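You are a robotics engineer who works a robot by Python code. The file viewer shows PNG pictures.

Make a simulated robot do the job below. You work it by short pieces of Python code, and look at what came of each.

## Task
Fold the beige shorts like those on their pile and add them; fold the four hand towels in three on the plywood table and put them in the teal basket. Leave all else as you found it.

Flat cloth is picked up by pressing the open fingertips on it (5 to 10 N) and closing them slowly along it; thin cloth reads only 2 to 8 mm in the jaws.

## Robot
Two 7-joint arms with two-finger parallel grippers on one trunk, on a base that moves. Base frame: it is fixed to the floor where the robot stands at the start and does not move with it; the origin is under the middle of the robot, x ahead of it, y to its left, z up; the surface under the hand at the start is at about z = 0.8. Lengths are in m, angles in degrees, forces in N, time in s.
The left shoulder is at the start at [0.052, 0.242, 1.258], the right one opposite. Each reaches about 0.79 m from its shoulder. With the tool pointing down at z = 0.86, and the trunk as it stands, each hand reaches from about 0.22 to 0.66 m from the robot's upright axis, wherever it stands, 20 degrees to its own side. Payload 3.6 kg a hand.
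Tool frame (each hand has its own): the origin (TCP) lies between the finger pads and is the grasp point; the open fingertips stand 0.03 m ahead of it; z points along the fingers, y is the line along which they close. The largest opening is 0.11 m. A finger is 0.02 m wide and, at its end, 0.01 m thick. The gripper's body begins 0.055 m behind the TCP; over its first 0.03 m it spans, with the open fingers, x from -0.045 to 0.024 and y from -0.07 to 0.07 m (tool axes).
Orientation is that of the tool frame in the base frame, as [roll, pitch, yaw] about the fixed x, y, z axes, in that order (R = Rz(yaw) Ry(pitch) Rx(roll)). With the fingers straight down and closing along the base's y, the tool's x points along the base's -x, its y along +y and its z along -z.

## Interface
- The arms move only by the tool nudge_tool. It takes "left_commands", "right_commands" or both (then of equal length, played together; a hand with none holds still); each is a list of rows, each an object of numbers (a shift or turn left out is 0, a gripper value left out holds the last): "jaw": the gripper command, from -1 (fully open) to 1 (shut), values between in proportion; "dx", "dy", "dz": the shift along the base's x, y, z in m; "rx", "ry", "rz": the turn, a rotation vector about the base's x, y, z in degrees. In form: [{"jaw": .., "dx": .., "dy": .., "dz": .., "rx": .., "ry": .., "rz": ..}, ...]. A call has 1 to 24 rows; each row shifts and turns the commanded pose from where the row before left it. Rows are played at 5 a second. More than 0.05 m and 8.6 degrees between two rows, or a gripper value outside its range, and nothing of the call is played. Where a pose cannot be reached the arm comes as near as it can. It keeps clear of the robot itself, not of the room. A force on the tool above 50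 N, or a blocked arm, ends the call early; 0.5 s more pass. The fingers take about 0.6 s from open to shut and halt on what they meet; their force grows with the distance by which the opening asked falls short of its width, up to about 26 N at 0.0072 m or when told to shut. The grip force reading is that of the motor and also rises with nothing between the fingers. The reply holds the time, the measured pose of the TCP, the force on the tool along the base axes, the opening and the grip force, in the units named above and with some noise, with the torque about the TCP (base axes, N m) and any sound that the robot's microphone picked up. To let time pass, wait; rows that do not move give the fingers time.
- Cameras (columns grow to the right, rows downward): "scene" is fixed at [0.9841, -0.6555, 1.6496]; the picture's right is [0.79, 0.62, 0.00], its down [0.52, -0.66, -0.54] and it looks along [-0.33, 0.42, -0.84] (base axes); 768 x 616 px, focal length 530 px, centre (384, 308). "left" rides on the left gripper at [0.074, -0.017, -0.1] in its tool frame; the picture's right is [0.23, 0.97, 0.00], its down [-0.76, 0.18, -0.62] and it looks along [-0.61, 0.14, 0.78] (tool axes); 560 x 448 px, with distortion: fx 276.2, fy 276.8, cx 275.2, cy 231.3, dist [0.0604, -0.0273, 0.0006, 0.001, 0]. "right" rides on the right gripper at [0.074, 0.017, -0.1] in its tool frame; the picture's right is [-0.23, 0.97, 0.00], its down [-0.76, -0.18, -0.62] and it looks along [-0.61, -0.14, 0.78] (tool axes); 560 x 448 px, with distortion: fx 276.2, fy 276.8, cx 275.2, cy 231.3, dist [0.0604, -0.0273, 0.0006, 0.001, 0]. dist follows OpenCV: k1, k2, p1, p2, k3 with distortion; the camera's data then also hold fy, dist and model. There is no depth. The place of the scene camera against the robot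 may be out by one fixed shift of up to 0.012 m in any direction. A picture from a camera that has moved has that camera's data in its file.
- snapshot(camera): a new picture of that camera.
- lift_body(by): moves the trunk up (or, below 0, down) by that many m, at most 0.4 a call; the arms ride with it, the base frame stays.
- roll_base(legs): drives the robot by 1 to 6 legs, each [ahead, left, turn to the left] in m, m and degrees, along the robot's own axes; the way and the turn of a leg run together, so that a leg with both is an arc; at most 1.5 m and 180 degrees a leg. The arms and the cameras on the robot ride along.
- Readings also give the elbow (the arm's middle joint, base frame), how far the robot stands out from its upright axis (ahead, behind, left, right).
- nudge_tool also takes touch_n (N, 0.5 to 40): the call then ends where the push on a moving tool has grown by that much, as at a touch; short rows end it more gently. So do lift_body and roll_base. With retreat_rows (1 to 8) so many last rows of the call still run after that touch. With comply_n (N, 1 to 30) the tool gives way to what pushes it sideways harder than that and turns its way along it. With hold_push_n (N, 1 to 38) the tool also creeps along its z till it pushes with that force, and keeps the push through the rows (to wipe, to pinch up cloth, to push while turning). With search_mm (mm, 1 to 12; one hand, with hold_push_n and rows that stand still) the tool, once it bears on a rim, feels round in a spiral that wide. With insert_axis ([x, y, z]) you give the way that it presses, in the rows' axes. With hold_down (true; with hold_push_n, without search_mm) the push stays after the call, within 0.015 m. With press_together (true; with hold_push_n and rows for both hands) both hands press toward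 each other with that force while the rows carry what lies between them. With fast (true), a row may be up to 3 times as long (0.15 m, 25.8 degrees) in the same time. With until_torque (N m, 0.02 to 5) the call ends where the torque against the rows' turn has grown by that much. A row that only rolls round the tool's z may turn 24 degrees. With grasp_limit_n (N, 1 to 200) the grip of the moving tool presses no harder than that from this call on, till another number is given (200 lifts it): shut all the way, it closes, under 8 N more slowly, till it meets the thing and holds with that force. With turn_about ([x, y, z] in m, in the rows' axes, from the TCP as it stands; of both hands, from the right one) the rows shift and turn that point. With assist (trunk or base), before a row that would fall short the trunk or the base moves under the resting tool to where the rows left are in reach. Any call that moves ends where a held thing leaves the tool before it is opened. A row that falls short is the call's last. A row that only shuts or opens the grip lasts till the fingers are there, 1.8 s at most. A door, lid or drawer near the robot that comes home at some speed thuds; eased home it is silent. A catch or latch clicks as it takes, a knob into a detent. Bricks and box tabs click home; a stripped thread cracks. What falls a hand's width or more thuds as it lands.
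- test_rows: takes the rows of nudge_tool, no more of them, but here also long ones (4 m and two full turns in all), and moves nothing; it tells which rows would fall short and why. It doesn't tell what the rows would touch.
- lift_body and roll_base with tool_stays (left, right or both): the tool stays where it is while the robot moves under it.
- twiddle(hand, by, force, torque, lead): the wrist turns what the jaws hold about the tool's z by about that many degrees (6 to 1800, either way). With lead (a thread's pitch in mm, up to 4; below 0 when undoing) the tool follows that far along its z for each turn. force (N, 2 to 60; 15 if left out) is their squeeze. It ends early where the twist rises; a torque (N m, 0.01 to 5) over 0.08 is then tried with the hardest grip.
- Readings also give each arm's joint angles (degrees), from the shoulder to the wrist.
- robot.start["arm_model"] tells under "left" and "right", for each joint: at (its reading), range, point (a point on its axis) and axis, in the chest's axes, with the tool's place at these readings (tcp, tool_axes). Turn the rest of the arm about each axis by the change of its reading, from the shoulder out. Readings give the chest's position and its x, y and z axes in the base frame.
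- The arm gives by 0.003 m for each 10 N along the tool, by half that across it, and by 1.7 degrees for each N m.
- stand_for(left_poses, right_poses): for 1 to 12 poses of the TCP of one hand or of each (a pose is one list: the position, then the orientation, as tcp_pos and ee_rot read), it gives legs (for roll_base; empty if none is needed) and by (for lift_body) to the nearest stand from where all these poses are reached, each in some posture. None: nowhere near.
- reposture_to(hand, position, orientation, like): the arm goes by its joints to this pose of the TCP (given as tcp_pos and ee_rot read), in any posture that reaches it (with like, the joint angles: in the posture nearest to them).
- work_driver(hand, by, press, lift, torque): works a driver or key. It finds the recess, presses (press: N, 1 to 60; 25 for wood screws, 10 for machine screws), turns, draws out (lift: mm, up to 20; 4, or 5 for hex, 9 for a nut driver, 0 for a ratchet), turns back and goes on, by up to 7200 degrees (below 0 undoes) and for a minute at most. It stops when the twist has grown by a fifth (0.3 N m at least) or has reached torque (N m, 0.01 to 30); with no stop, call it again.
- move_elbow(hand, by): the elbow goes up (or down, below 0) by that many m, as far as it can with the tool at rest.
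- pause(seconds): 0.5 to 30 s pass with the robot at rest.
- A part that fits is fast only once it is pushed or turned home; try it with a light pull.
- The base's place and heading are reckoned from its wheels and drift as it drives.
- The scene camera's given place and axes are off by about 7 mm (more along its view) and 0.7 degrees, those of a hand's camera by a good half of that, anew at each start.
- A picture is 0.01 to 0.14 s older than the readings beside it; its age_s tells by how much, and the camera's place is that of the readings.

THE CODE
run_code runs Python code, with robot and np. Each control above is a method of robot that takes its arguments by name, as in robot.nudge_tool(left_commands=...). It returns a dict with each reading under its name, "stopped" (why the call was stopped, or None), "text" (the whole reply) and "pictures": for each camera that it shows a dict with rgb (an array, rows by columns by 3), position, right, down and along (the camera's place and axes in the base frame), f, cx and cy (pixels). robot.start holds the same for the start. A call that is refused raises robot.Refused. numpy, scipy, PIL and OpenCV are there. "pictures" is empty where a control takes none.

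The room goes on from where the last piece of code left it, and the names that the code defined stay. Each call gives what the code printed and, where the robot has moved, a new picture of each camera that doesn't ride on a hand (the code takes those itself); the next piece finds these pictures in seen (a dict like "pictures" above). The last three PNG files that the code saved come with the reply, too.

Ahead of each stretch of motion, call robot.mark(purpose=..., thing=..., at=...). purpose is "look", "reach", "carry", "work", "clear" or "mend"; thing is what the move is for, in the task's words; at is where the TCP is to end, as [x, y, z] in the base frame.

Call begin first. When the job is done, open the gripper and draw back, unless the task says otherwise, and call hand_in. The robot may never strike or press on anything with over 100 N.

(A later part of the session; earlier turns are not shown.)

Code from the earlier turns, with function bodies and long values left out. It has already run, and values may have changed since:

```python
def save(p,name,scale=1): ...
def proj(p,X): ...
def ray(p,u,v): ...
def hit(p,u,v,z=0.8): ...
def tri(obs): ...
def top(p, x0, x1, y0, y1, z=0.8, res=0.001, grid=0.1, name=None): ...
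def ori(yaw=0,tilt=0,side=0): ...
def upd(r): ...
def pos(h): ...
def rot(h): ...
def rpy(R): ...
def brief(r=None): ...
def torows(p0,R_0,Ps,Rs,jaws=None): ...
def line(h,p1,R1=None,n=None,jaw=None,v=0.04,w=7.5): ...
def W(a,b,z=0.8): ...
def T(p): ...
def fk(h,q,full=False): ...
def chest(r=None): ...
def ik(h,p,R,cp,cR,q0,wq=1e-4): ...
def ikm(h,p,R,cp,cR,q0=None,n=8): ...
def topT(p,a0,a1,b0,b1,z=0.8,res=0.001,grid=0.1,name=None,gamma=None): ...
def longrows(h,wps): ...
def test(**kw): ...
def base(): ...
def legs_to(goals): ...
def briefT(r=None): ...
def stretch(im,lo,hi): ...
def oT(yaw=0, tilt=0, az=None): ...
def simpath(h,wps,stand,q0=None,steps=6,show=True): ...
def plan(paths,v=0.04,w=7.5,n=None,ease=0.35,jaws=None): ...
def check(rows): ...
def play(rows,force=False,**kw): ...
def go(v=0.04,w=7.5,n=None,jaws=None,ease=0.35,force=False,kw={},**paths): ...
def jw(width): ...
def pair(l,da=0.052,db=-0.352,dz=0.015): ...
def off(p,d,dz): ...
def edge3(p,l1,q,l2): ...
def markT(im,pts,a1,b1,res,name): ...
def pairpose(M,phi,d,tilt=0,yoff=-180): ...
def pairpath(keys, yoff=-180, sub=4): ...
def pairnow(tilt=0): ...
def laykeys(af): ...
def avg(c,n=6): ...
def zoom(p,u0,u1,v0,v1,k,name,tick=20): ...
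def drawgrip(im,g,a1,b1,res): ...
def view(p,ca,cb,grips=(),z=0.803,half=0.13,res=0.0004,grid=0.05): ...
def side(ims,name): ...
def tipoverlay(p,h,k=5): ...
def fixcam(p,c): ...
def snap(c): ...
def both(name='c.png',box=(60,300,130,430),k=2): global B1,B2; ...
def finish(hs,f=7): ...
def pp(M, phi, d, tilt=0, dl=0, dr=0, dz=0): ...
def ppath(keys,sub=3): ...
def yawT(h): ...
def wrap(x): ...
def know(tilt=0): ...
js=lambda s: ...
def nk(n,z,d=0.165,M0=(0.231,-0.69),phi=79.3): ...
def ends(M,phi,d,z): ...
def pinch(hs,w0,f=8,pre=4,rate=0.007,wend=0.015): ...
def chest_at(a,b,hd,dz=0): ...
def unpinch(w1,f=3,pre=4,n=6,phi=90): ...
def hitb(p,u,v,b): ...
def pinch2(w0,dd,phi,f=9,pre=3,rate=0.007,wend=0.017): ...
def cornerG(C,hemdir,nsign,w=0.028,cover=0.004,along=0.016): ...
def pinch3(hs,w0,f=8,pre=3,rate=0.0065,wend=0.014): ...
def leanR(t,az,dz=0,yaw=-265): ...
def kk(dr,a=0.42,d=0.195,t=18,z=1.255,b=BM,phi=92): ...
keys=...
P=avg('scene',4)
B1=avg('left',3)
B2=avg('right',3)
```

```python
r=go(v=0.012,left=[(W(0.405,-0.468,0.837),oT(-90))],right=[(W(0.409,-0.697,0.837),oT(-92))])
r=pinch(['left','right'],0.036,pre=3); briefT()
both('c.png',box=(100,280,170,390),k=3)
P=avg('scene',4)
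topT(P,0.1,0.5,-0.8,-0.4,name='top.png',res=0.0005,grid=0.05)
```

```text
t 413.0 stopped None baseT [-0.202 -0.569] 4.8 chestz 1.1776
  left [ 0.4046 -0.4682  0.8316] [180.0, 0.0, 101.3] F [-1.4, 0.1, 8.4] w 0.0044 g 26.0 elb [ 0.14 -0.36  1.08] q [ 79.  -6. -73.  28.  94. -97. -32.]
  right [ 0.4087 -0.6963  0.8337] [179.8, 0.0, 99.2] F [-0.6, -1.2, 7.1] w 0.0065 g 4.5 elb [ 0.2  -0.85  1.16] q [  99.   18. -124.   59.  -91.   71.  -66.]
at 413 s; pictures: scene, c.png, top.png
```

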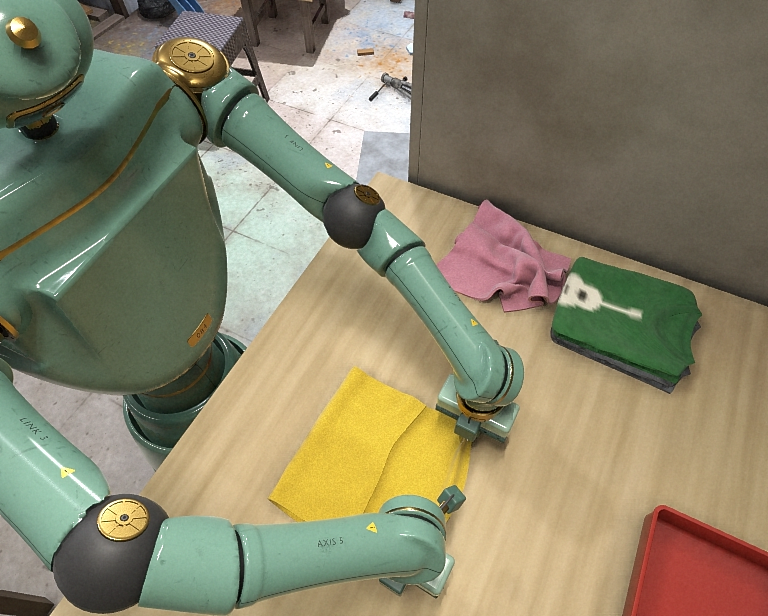

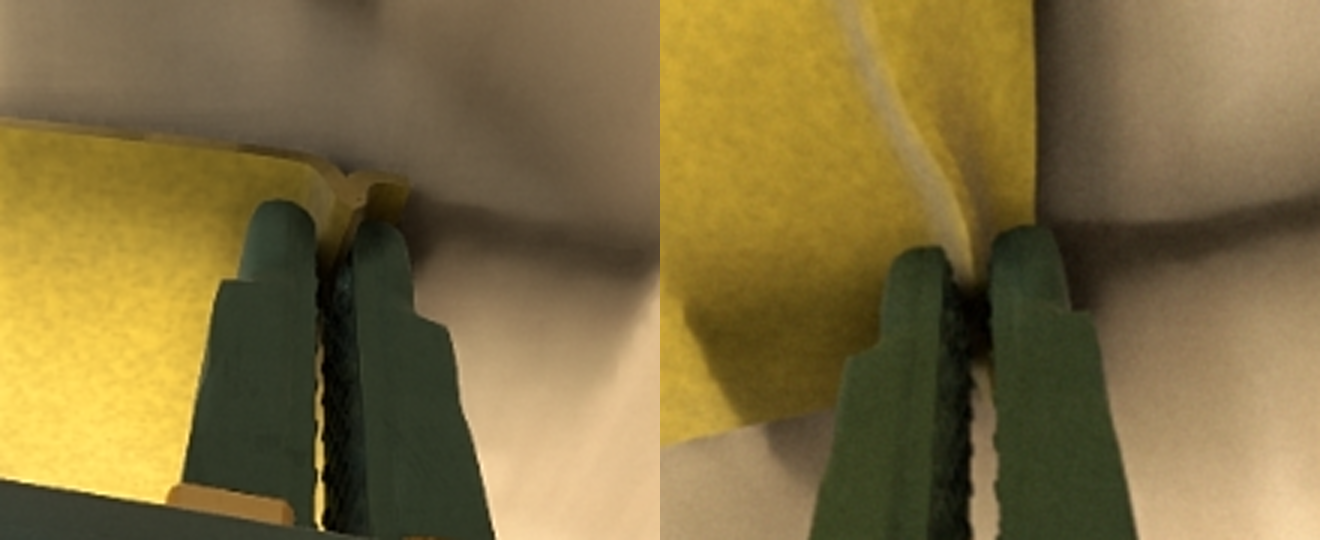

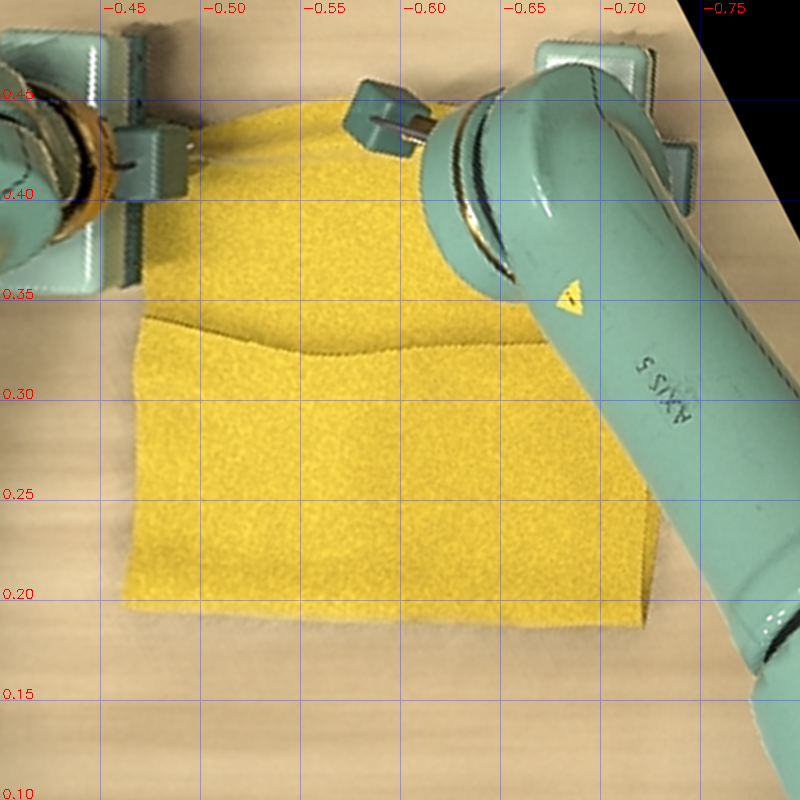

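```python
robot.mark(purpose='work',thing='yellow hand towel',at=[float(x) for x in W(0.238,-0.695,0.866)])
RL,RR=oT(-90),oT(-92)
st=[(0.395,0.875),(0.325,0.912),(0.265,0.896),(0.238,0.868)]
r=go(v=0.022,ease=0.5,jaws={'left':1.0,'right':1.0},left=[(W(a,-0.468,z),RL) for a,z in st],right=[(W(a+0.003,-0.696,z),RR) for a,z in st]); briefT()
P=avg('scene',3)
im1=topT(P,0.13,0.38,-0.78,-0.42,res=0.0006,grid=0.05)
if not r['stopped']:
    robot.mark(purpose='clear',thing='yellow hand towel',at=[float(x) for x in W(0.218,-0.695,0.866)])
    r=go(n=4,ease=0,jaws={h:(lambda x: jw(0.015+0.07*x)) for h in ('left','right')},left=[(W(0.218,-0.47,0.867),RL)],right=[(W(0.22,-0.694,0.867),RR)]); briefT()
P=avg('scene',4)
side([im1,topT(P,0.13,0.38,-0.78,-0.42,res=0.0006,grid=0.05)],'top.png')
both('c.png',box=(40,330,100,460),k=2)
side([view(B1,0.24,-0.52,z=0.812,half=0.11,res=0.00035),view(B2,0.24,-0.66,z=0.812,half=0.11,res=0.00035)],'v.png')
```

```text
t 416.6 stopped None baseT [-0.202 -0.569] 4.8 chestz 1.1789
  left [ 0.2389 -0.468   0.8636] [179.9, 0.1, 101.3] F [0.3, 0.1, -0.2] w 0.0042 g 25.7 elb [ 0.11 -0.21  1.05] q [  74.   22.  -81.   99.  104. -113.   17.]
  right [ 0.2413 -0.6963  0.8651] [-179.8, 0.1, 99.1] F [-0.3, -0.2, 0.0] w 0.0061 g 3.7 elb [ 0.17 -0.93  1.22] q [ 111.   33. -129.  112. -110.   66.  -25.]
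t 417.9 stopped None baseT [-0.202 -0.569] 4.8 chestz 1.1789
  left [ 0.2184 -0.4699  0.8671] [179.8, 0.1, 100.9] F [0.3, 0.0, -0.1] w 0.0849 g 0.0 elb [ 0.11 -0.2   1.05] q [  74.   23.  -82.  104.  104. -114.   21.]
  right [ 0.2204 -0.6942  0.867 ] [179.8, -0.2, 99.1] F [-0.1, -0.3, 0.0] w 0.0851 g 0.0 elb [ 0.17 -0.93  1.22] q [ 112.   33. -129.  116. -113.   66.  -20.]
at 418 s; pictures: scene, top.png, c.png, v.png
```

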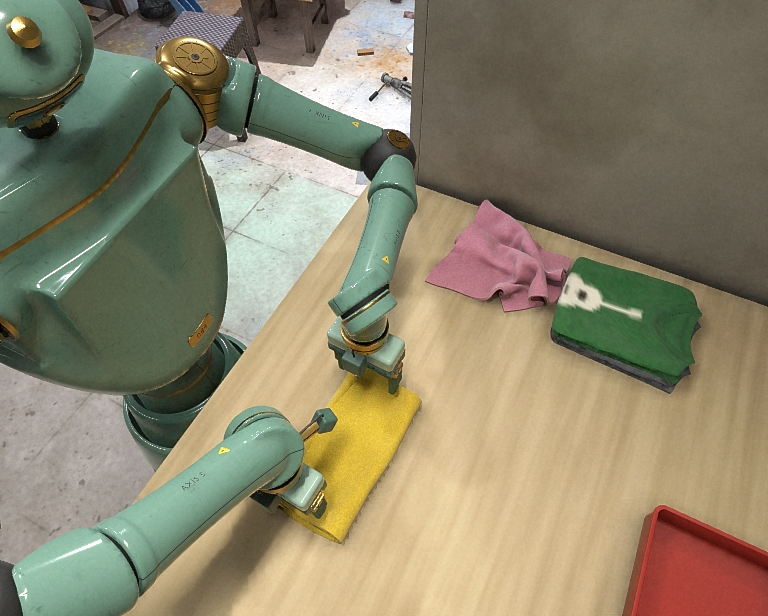

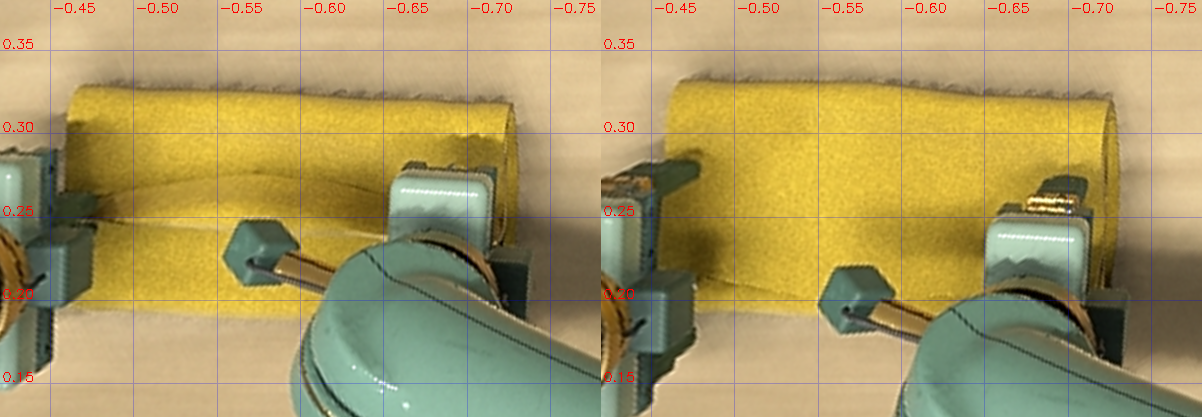

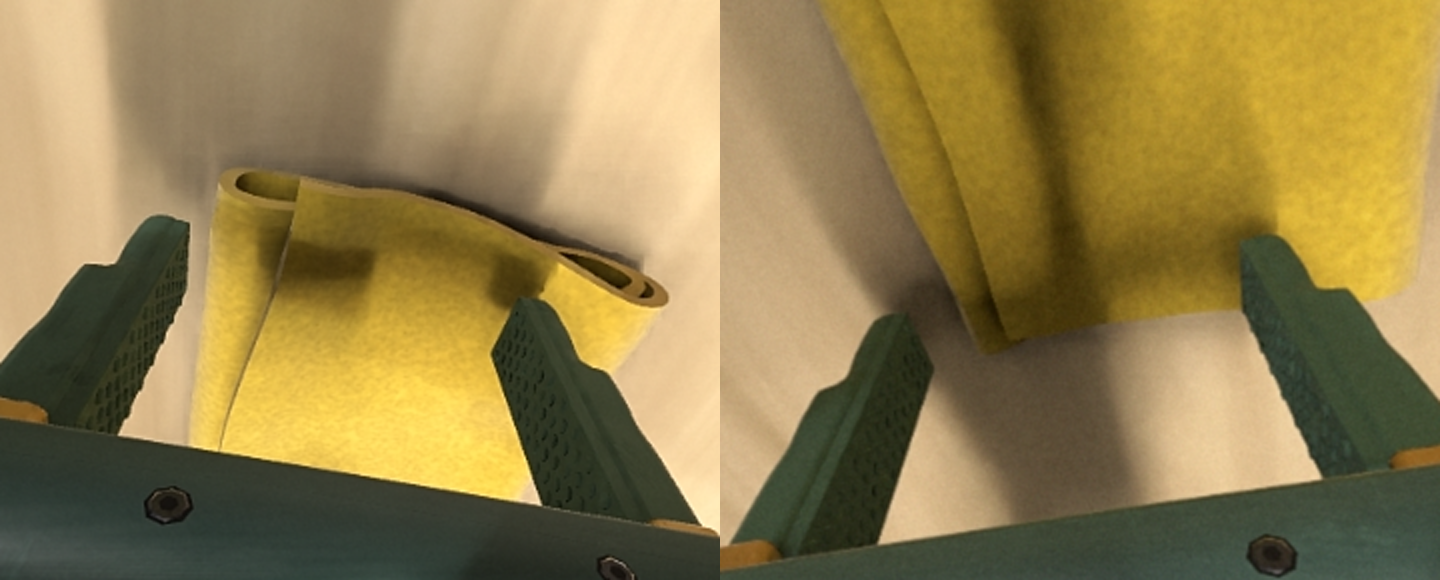

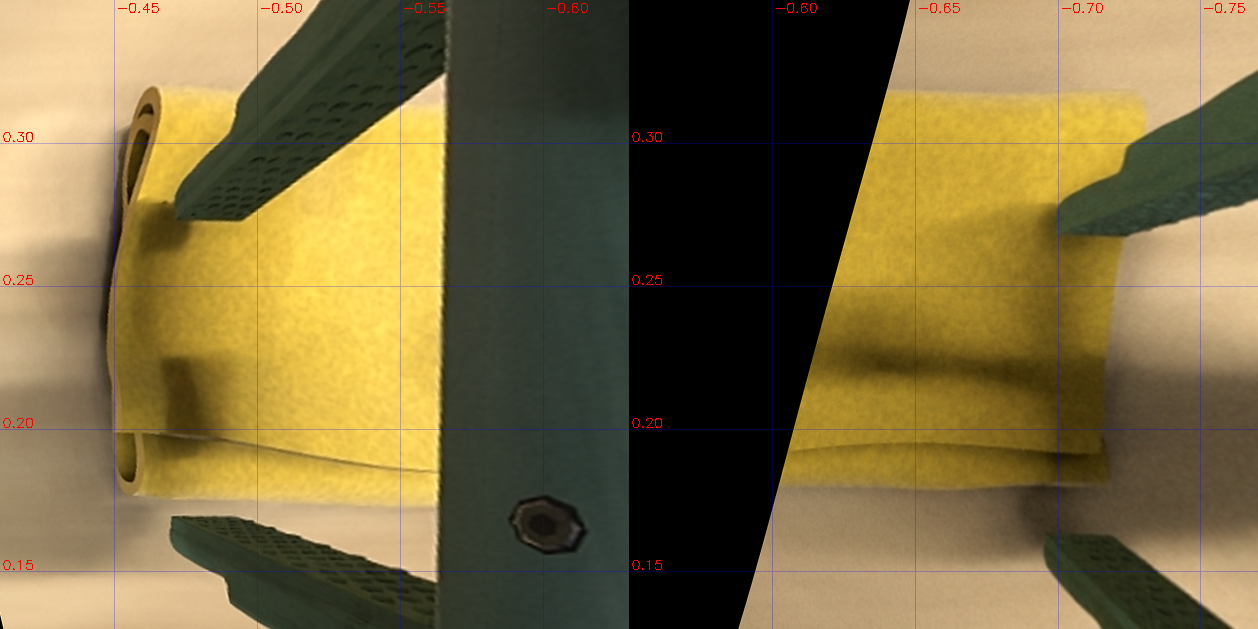

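```python
M=(0.247,-0.584); phi=89
robot.mark(purpose='reach',thing='yellow hand towel',at=[float(x) for x in W(0.245,-0.674,0.85)])
k0=know(); k0[7]=178.0; print(np.round(k0,3))
keys=[k0,[0.235,-0.584,0.89,phi,0.215,0,45,134],ends(M,phi,0.186,0.878),ends(M,phi,0.18,0.86)]
r=go(v=0.03,w=8,jaws={h:(lambda x: jw(0.085-0.033*min(1,1.5*x))) for h in ('left','right')},**ppath(keys)); briefT()
B1=avg('left',3);B2=avg('right',3)
g=[(M[0]+0.09*np.cos(np.radians(phi)),M[1]+0.09,phi-90,0.052),(M[0]-0.09*np.cos(np.radians(phi)),M[1]-0.09,phi-90,0.052)]
side([view(B1,0.24,-0.51,g,z=0.814,half=0.13,res=0.0004),view(B2,0.24,-0.67,g,z=0.814,half=0.13,res=0.0004)],'v.png')
```

```text
[  0.219  -0.582   0.867  90.501   0.224   0.     -0.8   178.      0.   ]
t 421.7 stopped None baseT [-0.202 -0.569] 4.8 chestz 1.1791
  left [ 0.2483 -0.4944  0.8599] [-179.9, -0.2, -169.7] F [0.4, 0.0, -0.3] w 0.0521 g 0.1 elb [ 0.13 -0.23  1.09] q [  82.   17.  -91.   93.  105. -102.  103.]
  right [ 0.2449 -0.6736  0.8597] [179.8, 0.2, 10.5] F [-0.6, -0.3, 0.2] w 0.0521 g 0.1 elb [ 0.18 -0.93  1.17] q [ 101.   33. -117.  108. -118.   77.   60.]
at 422 s; pictures: scene, v.png
```

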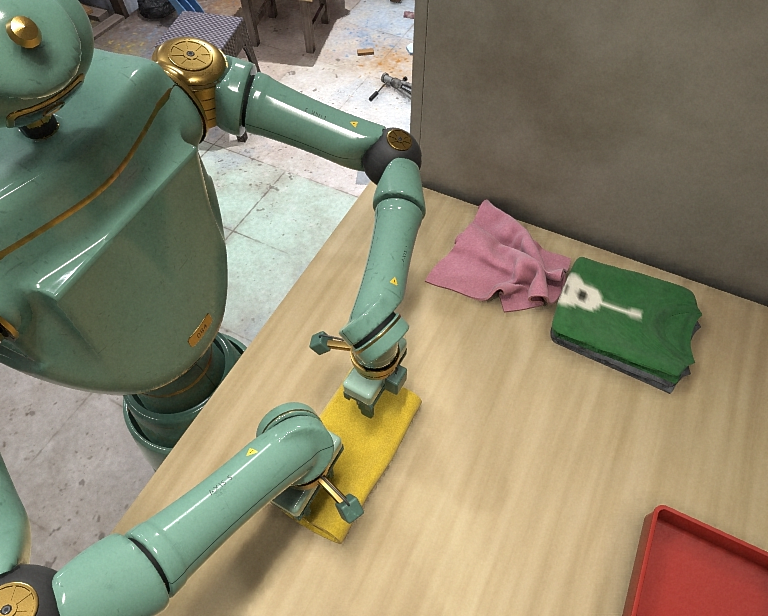

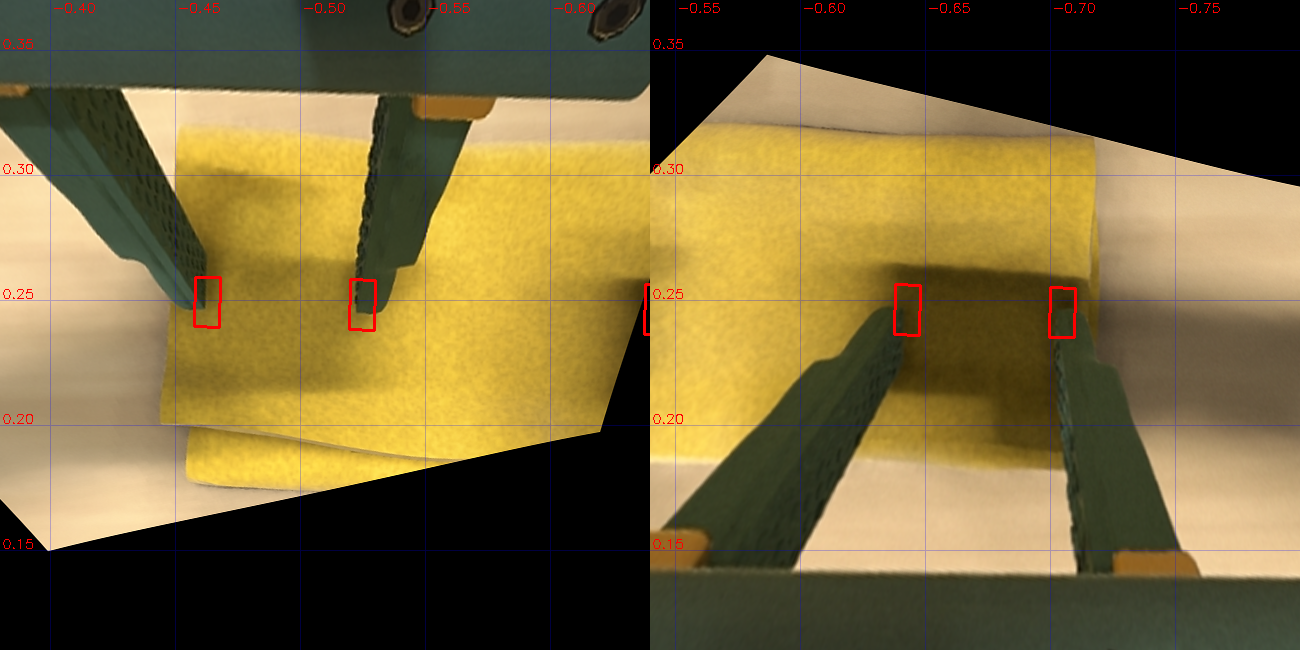

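```python
r=go(v=0.012,**ppath([know(),ends(M,phi,0.178,0.845)],sub=1))
r=pinch2(0.052,0.029,phi); briefT()
if not r['stopped'] and min(r['left_width'],r['right_width'])>0.008:
    robot.mark(purpose='carry',thing='yellow hand towel',at=[float(x) for x in W(0.168,-1.294,0.875)])
    keys=[know(),ends((0.248,-0.588),89.5,0.148,0.89),ends((0.251,-0.64),97,0.148,0.96),ends((0.253,-0.732),109.8,0.148,0.995)]
    r=go(v=0.03,**ppath(keys)); briefT()
both('c.png',box=(0,448,0,560),k=1)
```

```text
t 425.1 stopped None baseT [-0.202 -0.569] 4.8 chestz 1.1785
  left [ 0.2477 -0.5102  0.8394] [-179.9, 0.3, -169.9] F [-0.2, 0.2, 9.9] w 0.0133 g 24.8 elb [ 0.13 -0.25  1.07] q [  79.   14.  -91.   90.  101. -101.  102.]
  right [ 0.2456 -0.6581  0.8399] [-179.5, -0.3, 10.1] F [0.0, 1.3, 8.4] w 0.0122 g 24.5 elb [ 0.18 -0.91  1.16] q [  98.   30. -116.  106. -120.   75.   63.]
t 427.6 stopped None baseT [-0.202 -0.569] 4.8 chestz 1.1786
  left [ 0.2287 -0.6617  0.9912] [-179.8, -0.4, -149.1] F [1.1, -2.0, -0.6] w 0.012 g 21.0 elb [ 0.16 -0.38  1.19] q [ 101.  -11.  -91.   75.  127. -108.  135.]
  right [ 0.2784 -0.8018  0.9904] [179.9, 0.3, 30.6] F [-1.5, 1.6, -0.2] w 0.0116 g 22.8 elb [ 0.1  -1.02  1.24] q [ 122.   54. -119.  111. -108.   92.   11.]
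at 428 s; pictures: scene, c.png
```

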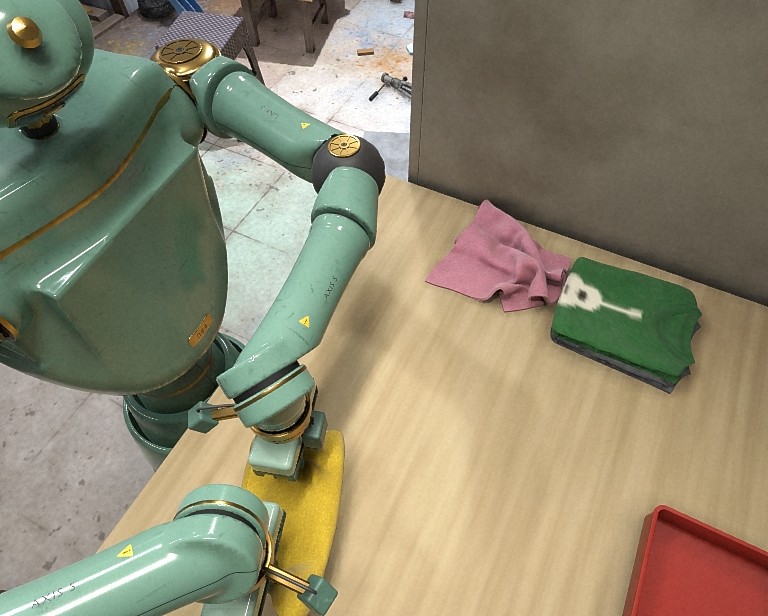

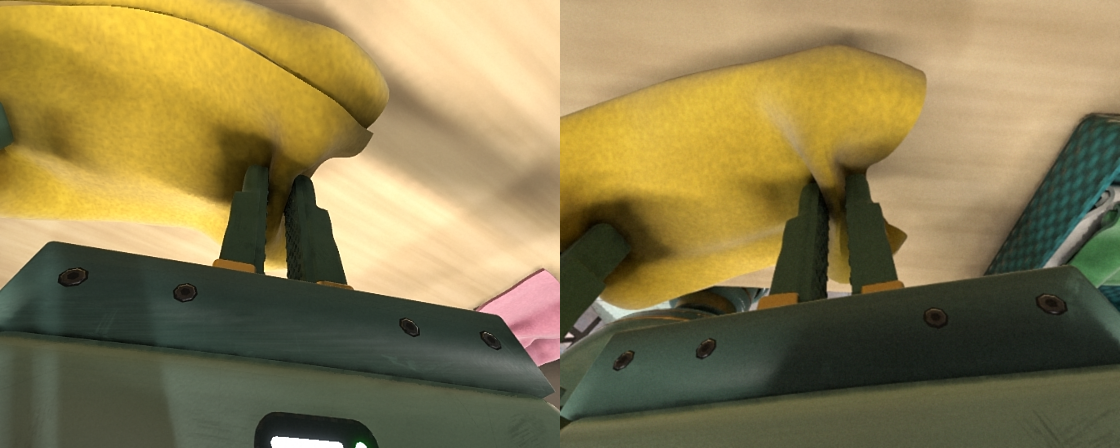

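```python
r=upd(robot.roll_base(legs=legs_to([(-0.21,-0.90,-15)]))); briefT(); print(np.round(know(),3))
B1=avg('left',3);B2=avg('right',3)
side([B1['rgb'],B2['rgb']],'c.png')
side([topT(B1,-0.02,0.36,-1.45,-0.98,z=0.872,res=0.0008,grid=0.05),topT(B2,-0.02,0.36,-1.45,-0.98,z=0.872,res=0.0008,grid=0.05)],'v0.png')
side([topT(B1,-0.02,0.36,-1.45,-0.98,z=0.83,res=0.0008,grid=0.05),topT(B2,-0.02,0.36,-1.45,-0.98,z=0.83,res=0.0008,grid=0.05)],'v.png')
```

```text
t 430.4 stopped None baseT [-0.216 -0.905] -15.1 chestz 1.1787
  left [ 0.1595 -1.1443  0.9909] [-179.8, -0.4, -168.8] F [0.5, -1.9, -0.6] w 0.012 g 20.8 elb [ 0.19 -0.85  1.18] q [ 101.  -11.  -91.   75.  127. -108.  136.]
  right [ 0.1582 -1.2924  0.99  ] [180.0, 0.3, 11.1] F [-1.0, 1.5, -0.5] w 0.0114 g 23.1 elb [-0.08 -1.44  1.24] q [ 122.   54. -119.  111. -108.   91.   10.]
[ 1.5900e-01 -1.2180e+00  9.9000e-01  8.9496e+01  1.4800e-01  0.0000e+00
  9.0506e+01  9.0404e+01  1.0000e-03]
at 430 s; pictures: scene, c.png, v0.png, v.png
```

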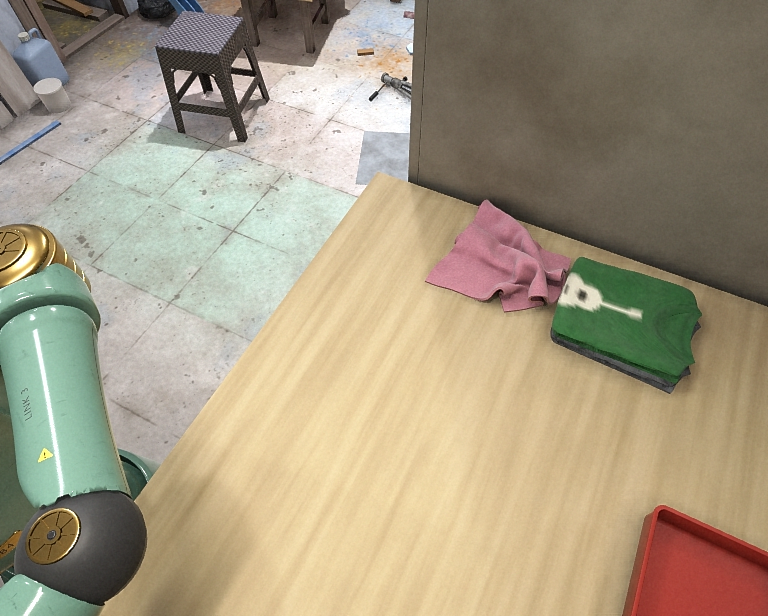

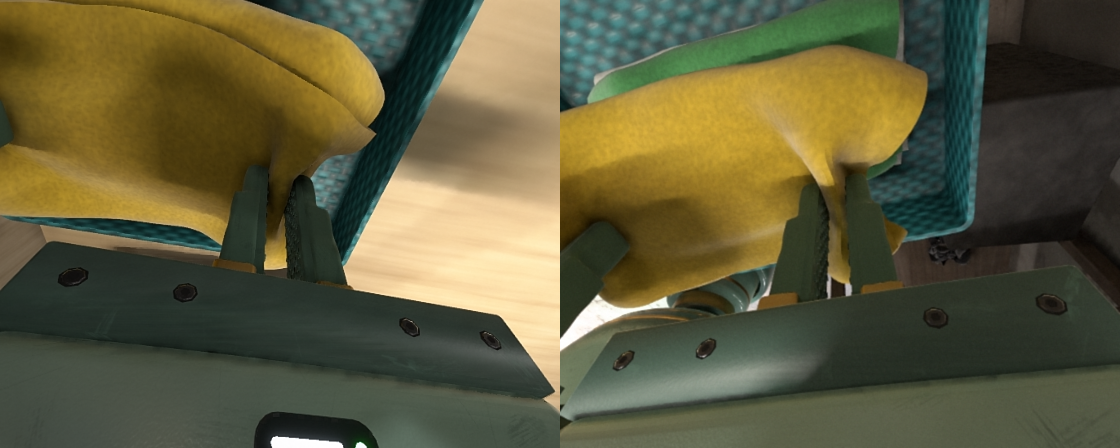

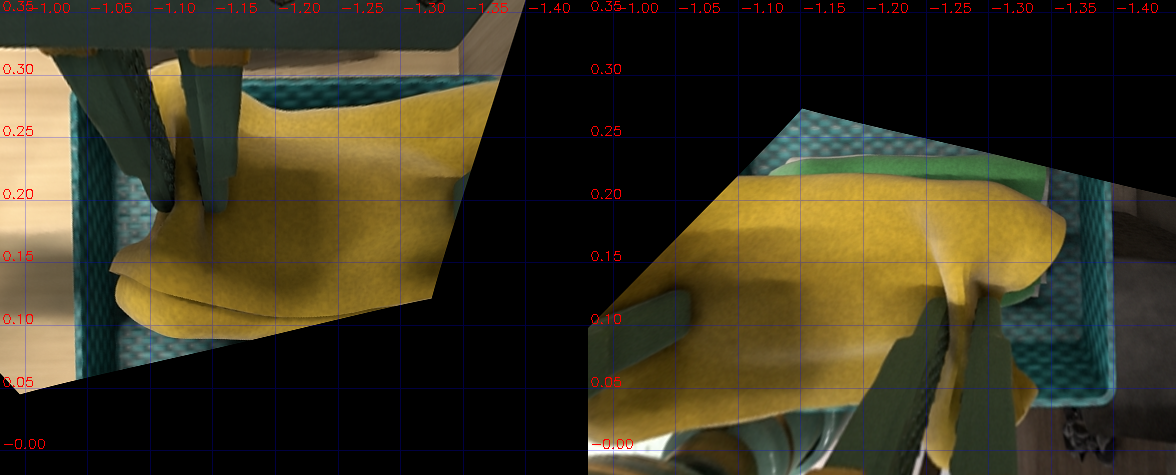

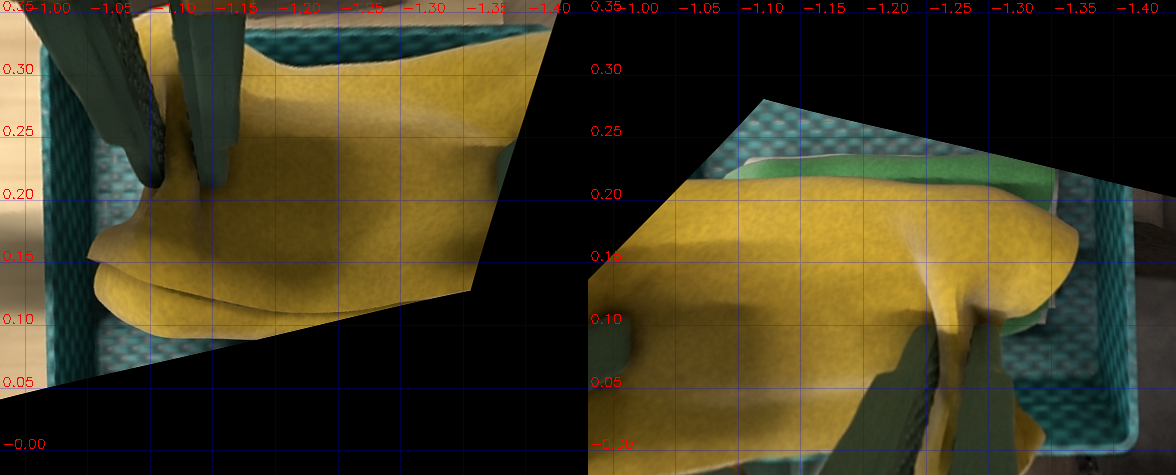

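```python
keys=[know(),ends((0.159,-1.22),90,0.148,0.935),ends((0.161,-1.221),90,0.148,0.903),ends((0.168,-1.221),90,0.148,0.874)]
r=go(v=0.02,ease=0.5,**ppath(keys)); briefT()
robot.mark(purpose='clear',thing='yellow hand towel',at=[float(x) for x in W(0.172,-1.315,1.0)])
r=unpinch(0.052,f=5,pre=3,n=6,phi=90); briefT()
both('c0.png',box=(0,448,0,560),k=1)
k=know()
r=go(v=0.035,**ppath([k,ends((0.168,-1.221),90,k[4],0.93),ends((0.175,-1.215),90,k[4]+0.005,1.0)])); briefT()
B1=avg('left',3);B2=avg('right',3)
side([B1['rgb'],B2['rgb']],'c.png')
side([topT(B1,-0.02,0.36,-1.45,-0.98,z=0.85,res=0.0008,grid=0.05),topT(B2,-0.02,0.36,-1.45,-0.98,z=0.85,res=0.0008,grid=0.05)],'v.png')
```

```text
t 432.2 stopped None baseT [-0.216 -0.905] -15.1 chestz 1.1789
  left [ 0.1669 -1.1465  0.8757] [180.0, -0.1, -168.6] F [-0.1, -2.2, 5.7] w 0.0118 g 20.9 elb [ 0.18 -0.86  1.11] q [ 87. -13. -97.  68. 111. -98. 127.]
  right [ 0.168  -1.2937  0.8749] [-180.0, 0.4, 11.4] F [-1.9, 1.1, 3.7] w 0.0114 g 22.6 elb [-0.05 -1.43  1.19] q [ 106.   50. -120.  104. -113.   77.   16.]
t 434.6 stopped None baseT [-0.216 -0.905] -15.1 chestz 1.1788
  left [ 0.168  -1.1264  0.8734] [-179.9, 0.0, -168.6] F [0.3, -3.3, 2.0] w 0.0528 g 1.8 elb [ 0.19 -0.84  1.11] q [ 88.  -8. -98.  75. 110. -97. 129.]
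  right [ 0.1683 -1.3139  0.8732] [-179.5, -0.1, 11.3] F [-1.5, 2.9, 1.9] w 0.0526 g 1.3 elb [-0.06 -1.44  1.19] q [ 106.   52. -120.  103. -112.   76.   13.]
t 436.2 stopped None baseT [-0.216 -0.905] -15.1 chestz 1.1787
  left [ 0.1751 -1.1179  0.9992] [179.9, 0.1, -168.7] F [0.1, -0.4, -0.1] w 0.0522 g 0.1 elb [ 0.2  -0.83  1.2 ] q [ 103.   -6.  -92.   80.  128. -107.  135.]
  right [ 0.1752 -1.3112  0.9991] [179.4, -0.1, 11.2] F [-0.5, 0.1, -0.2] w 0.0521 g 0.1 elb [-0.08 -1.44  1.24] q [ 121.   54. -117.  106. -108.   94.    4.]
at 436 s; pictures: scene, c0.png, c.png, v.png
```

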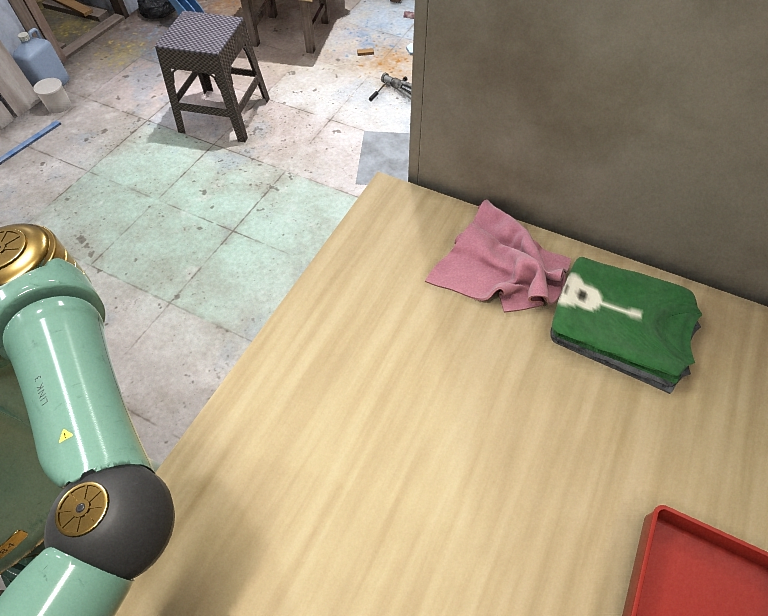

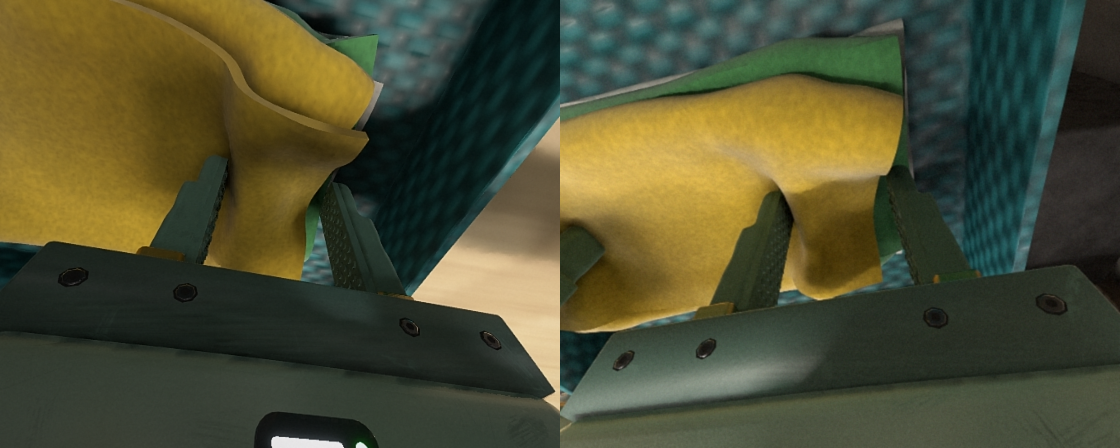

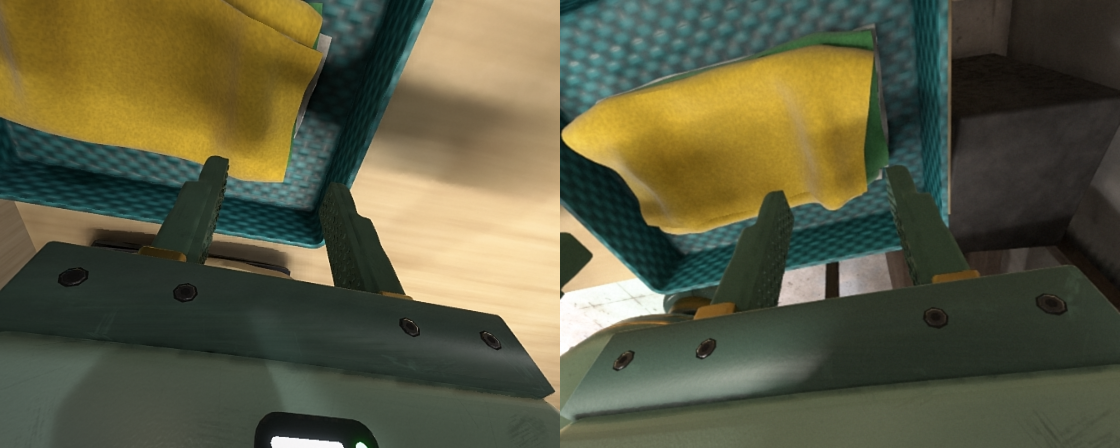

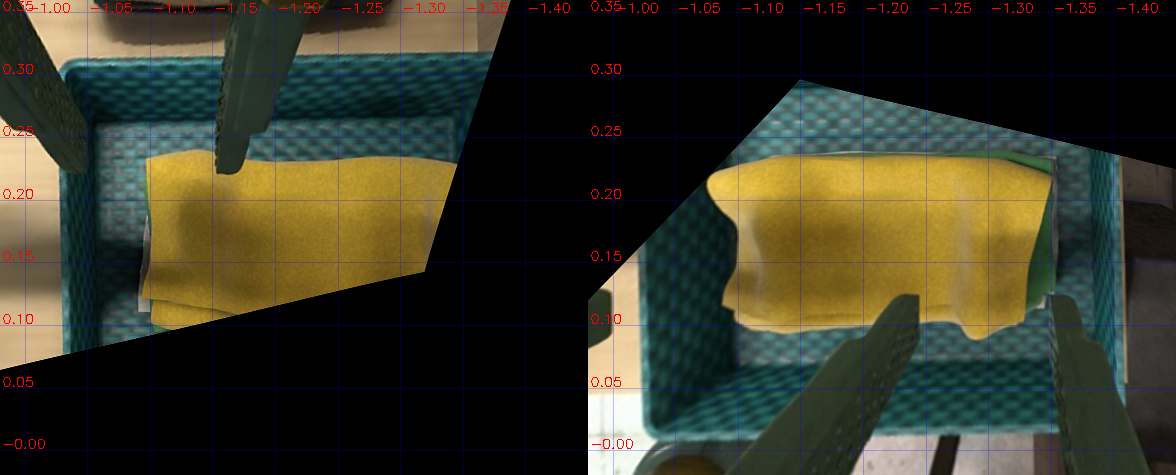

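```python
B1=avg('left',8);B2=avg('right',8)
zoom(B1,150,360,0,200,5,'z1.png',tick=10)
zoom(B2,0,340,10,250,4,'z2.png',tick=10)
print(T(B1['position']),T(B2['position']))
```

```text
[ 0.10267265 -1.13551136  1.10039659] [ 0.25084557 -1.32760095  1.09808539]
at 436 s; pictures: z1.png, z2.png
```

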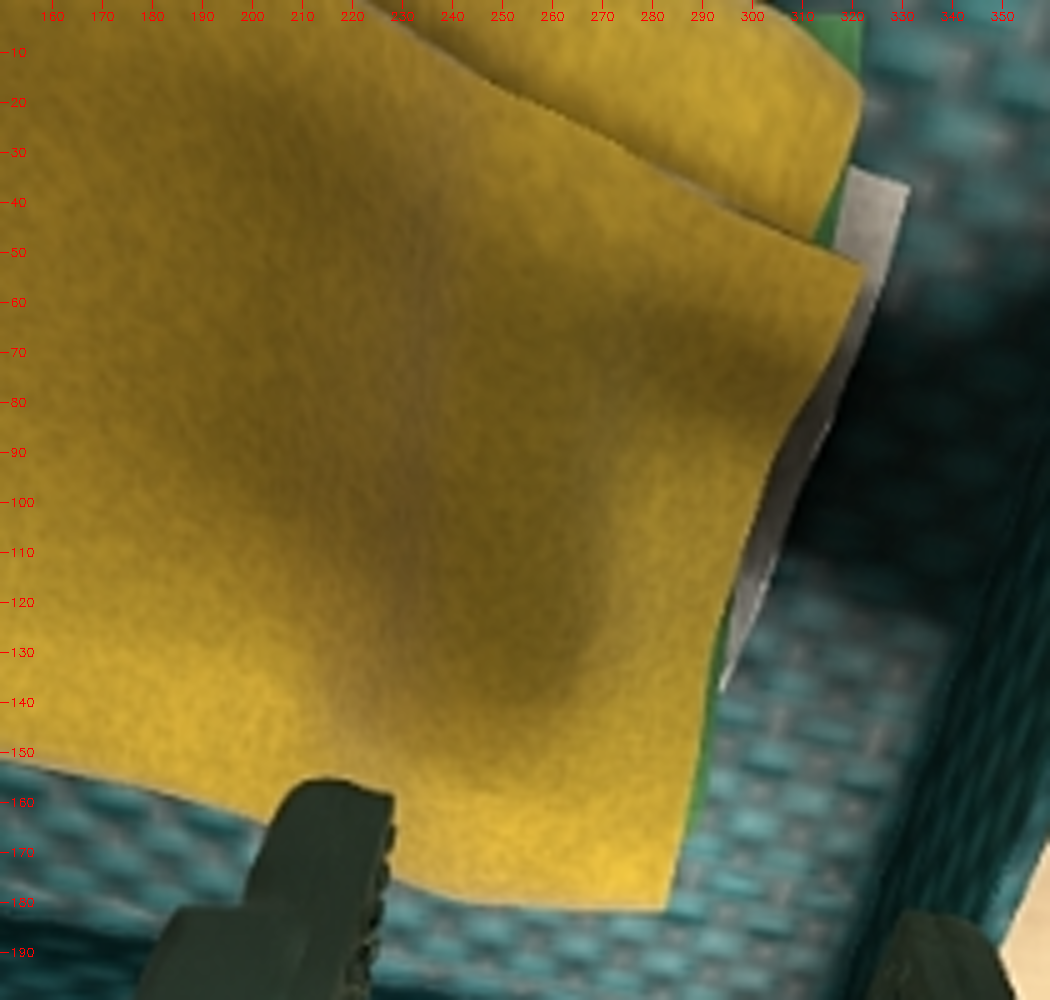

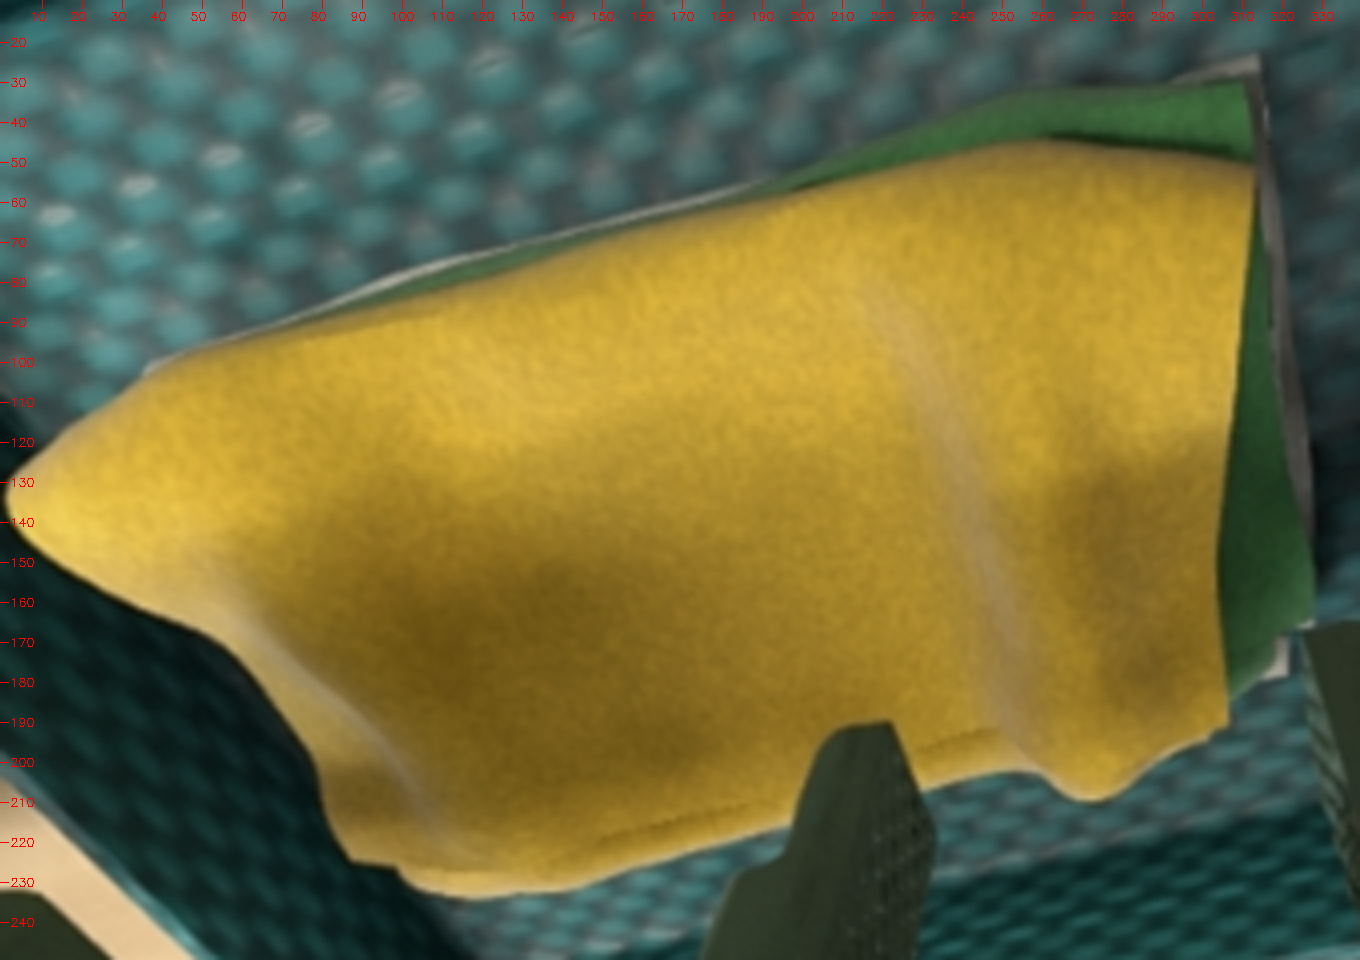

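```python
for nm,o in [('near-left top flap corner',[(B1,322,52),(B2,87,224)]),('far-left',[(B1,280,176),(B2,1,134)]),('far-left b',[(B1,250,170),(B2,3,134)])]:
    X,e=tri(o); print(nm,T(X).round(3),e)
```

```text
near-left top flap corner [ 0.121 -1.095  0.858] [array([0.2, 0.9]), array([0.6, 0.2])]
far-left [ 0.22  -1.102  0.871] [array([1.1, 3.1]), array([5.2, 1.7])]
far-left b [ 0.218 -1.127  0.889] [array([ 3.5, 10.7]), array([16.9,  6.3])]
at 436 s; pictures: none, as the robot has not moved
```

```python
P=avg('scene',8)
topT(P,0.15,0.55,-0.3,0.08,z=0.803,name='top.png',res=0.0005,grid=0.05)
for st_ in [(-0.205,-0.425,32),(-0.2,-0.43,36)]:
    print(st_)
    simpath('left',[(W(0.22,-0.21,0.9),oT(3)),(W(0.227,-0.2,0.833),oT(3)),(W(0.2,-0.22,1.0),oT(-10)),(W(0.225,-0.2,1.25),oT(-43,15,40))],st_)
    simpath('right',[(W(0.39,-0.21,0.9),oT(-232)),(W(0.388,-0.194,0.833),oT(-232)),(W(0.39,-0.28,1.0),oT(-210)),(W(0.385,-0.35,1.25),oT(-223,15,40))],st_)
```

```text
(-0.205, -0.425, 32)
left [ 0.22 -0.21  0.9 ] err 0.000/0.000 [  86.    4.  -88.   82.  111. -108.   83.] elb [-0.   -0.02  1.1 ] wr [ 0.22 -0.21  1.09]
left [ 0.23 -0.2   0.83] err 0.000/0.000 [  78.    3.  -89.   74.  101. -102.   75.] elb [-0.01 -0.04  1.06] wr [ 0.23 -0.2   1.02]
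left [ 0.2  -0.22  1.  ] err 0.000/0.000 [  98.    6.  -85.   90.  127. -116.   81.] elb [ 0.   -0.01  1.17] wr [ 0.2  -0.22  1.19]
left [ 0.22 -0.2   1.25] err 0.000/0.000 [ 125.   -0.  -75.   71.  151. -142.   53.] elb [-0.01 -0.06  1.32] wr [ 0.19 -0.23  1.43]
right [ 0.39 -0.21  0.9 ] err 0.000/0.000 [  97.   15. -105.   57. -110.   91.   98.] elb [ 0.28 -0.47  1.16] wr [ 0.39 -0.21  1.09]
right [ 0.39 -0.19  0.83] err 0.000/0.000 [  89.    8. -105.   43. -110.   85.   96.] elb [ 0.26 -0.44  1.11] wr [ 0.39 -0.19  1.02]
right [ 0.39 -0.28  1.  ] err 0.000/0.000 [ 111.   30. -107.   78. -108.   98.   77.] elb [ 0.3  -0.55  1.22] wr [ 0.39 -0.28  1.19]
right [ 0.38 -0.35  1.25] err 0.000/0.000 [ 140.   41. -103.   84. -108.  116.   78.] elb [ 0.26 -0.64  1.34] wr [ 0.35 -0.38  1.43]
(-0.2, -0.43, 36)
left [ 0.22 -0.21  0.9 ] err 0.000/0.000 [  85.   -1.  -88.   78.  111. -108.   80.] elb [-0.01 -0.04  1.1 ] wr [ 0.22 -0.21  1.09]
left [ 0.23 -0.2   0.83] err 0.000/0.000 [  78.   -2.  -89.   70.  101. -102.   71.] elb [-0.02 -0.05  1.06] wr [ 0.23 -0.2   1.02]
left [ 0.2  -0.22  1.  ] err 0.000/0.000 [  97.    1.  -85.   86.  127. -117.   78.] elb [-0.01 -0.02  1.17] wr [ 0.2  -0.22  1.19]
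left [ 0.22 -0.2   1.25] err 0.000/0.000 [ 125.   -5.  -73.   67.  149. -142.   50.] elb [-0.02 -0.07  1.31] wr [ 0.19 -0.23  1.43]
right [ 0.39 -0.21  0.9 ] err 0.000/0.000 [  97.   22. -104.   65. -112.   90.  103.] elb [ 0.3  -0.48  1.16] wr [ 0.39 -0.21  1.09]
right [ 0.39 -0.19  0.83] err 0.000/0.000 [  89.   16. -104.   53. -112.   84.  102.] elb [ 0.29 -0.45  1.12] wr [ 0.39 -0.19  1.02]
right [ 0.39 -0.28  1.  ] err 0.000/0.000 [ 112.   37. -107.   84. -109.   99.   81.] elb [ 0.32 -0.56  1.22] wr [ 0.39 -0.28  1.19]
right [ 0.38 -0.35  1.25] err 0.000/0.000 [ 142.   46. -104.   88. -111.  119.   80.] elb [ 0.27 -0.64  1.33] wr [ 0.35 -0.38  1.43]
at 436 s; pictures: top.png
```

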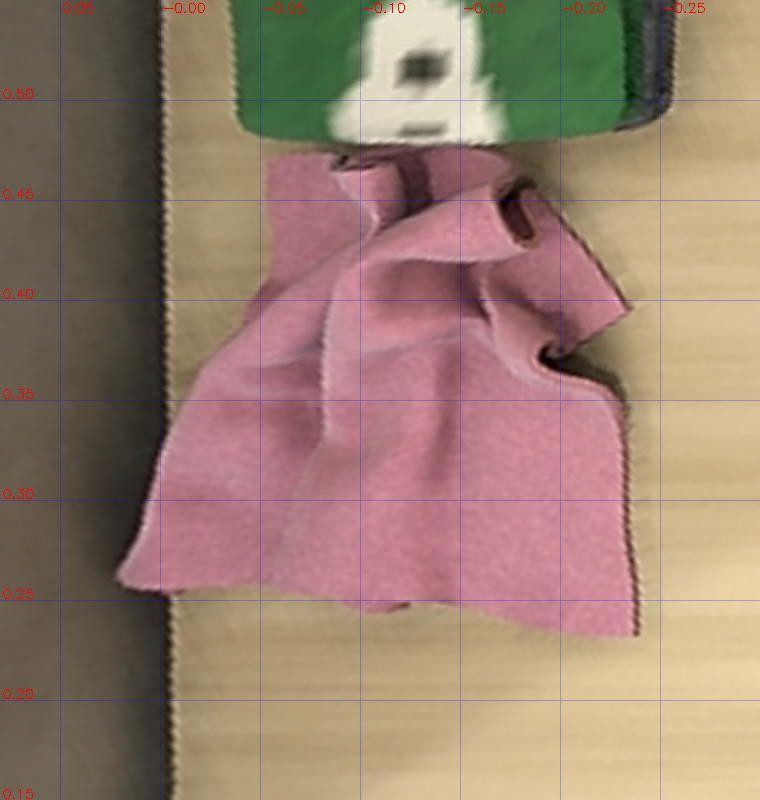

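```python
robot.mark(purpose='reach',thing='pink hand towel',at=[float(x) for x in W(0.227,-0.2,0.835)])
r=upd(robot.roll_base(legs=legs_to([(-0.25,-0.72,0),(-0.21,-0.44,35)]))); briefT()
C1=avg('left',3);C2=avg('right',3)
side([C1['rgb'],C2['rgb']],'c.png')
topT(C1,0.1,0.5,-0.35,0.05,z=0.803,res=0.0006,grid=0.05,name='v.png')
print(test(left=[(W(0.222,-0.205,0.88),oT(3)),(W(0.227,-0.2,0.833),oT(3))],right=[(W(0.39,-0.205,0.89),oT(-232)),(W(0.388,-0.194,0.833),oT(-232))]))
```

```text
t 439.9 stopped None baseT [-0.208 -0.441] 35.1 chestz 1.1787
  left [ 0.2045 -0.2771  0.999 ] [179.9, 0.1, -118.6] F [0.3, -0.1, -0.2] w 0.0522 g 0.2 elb [-0.   -0.07  1.2 ] q [ 103.   -6.  -92.   80.  128. -107.  135.]
  right [ 0.3526 -0.4016  0.9991] [179.4, 0.1, 61.2] F [-0.3, -0.5, -0.1] w 0.0521 g 0.1 elb [ 0.29 -0.68  1.24] q [ 121.   54. -117.  106. -108.   94.    4.]
every row is in reach
at 440 s; pictures: scene, c.png, v.png
```

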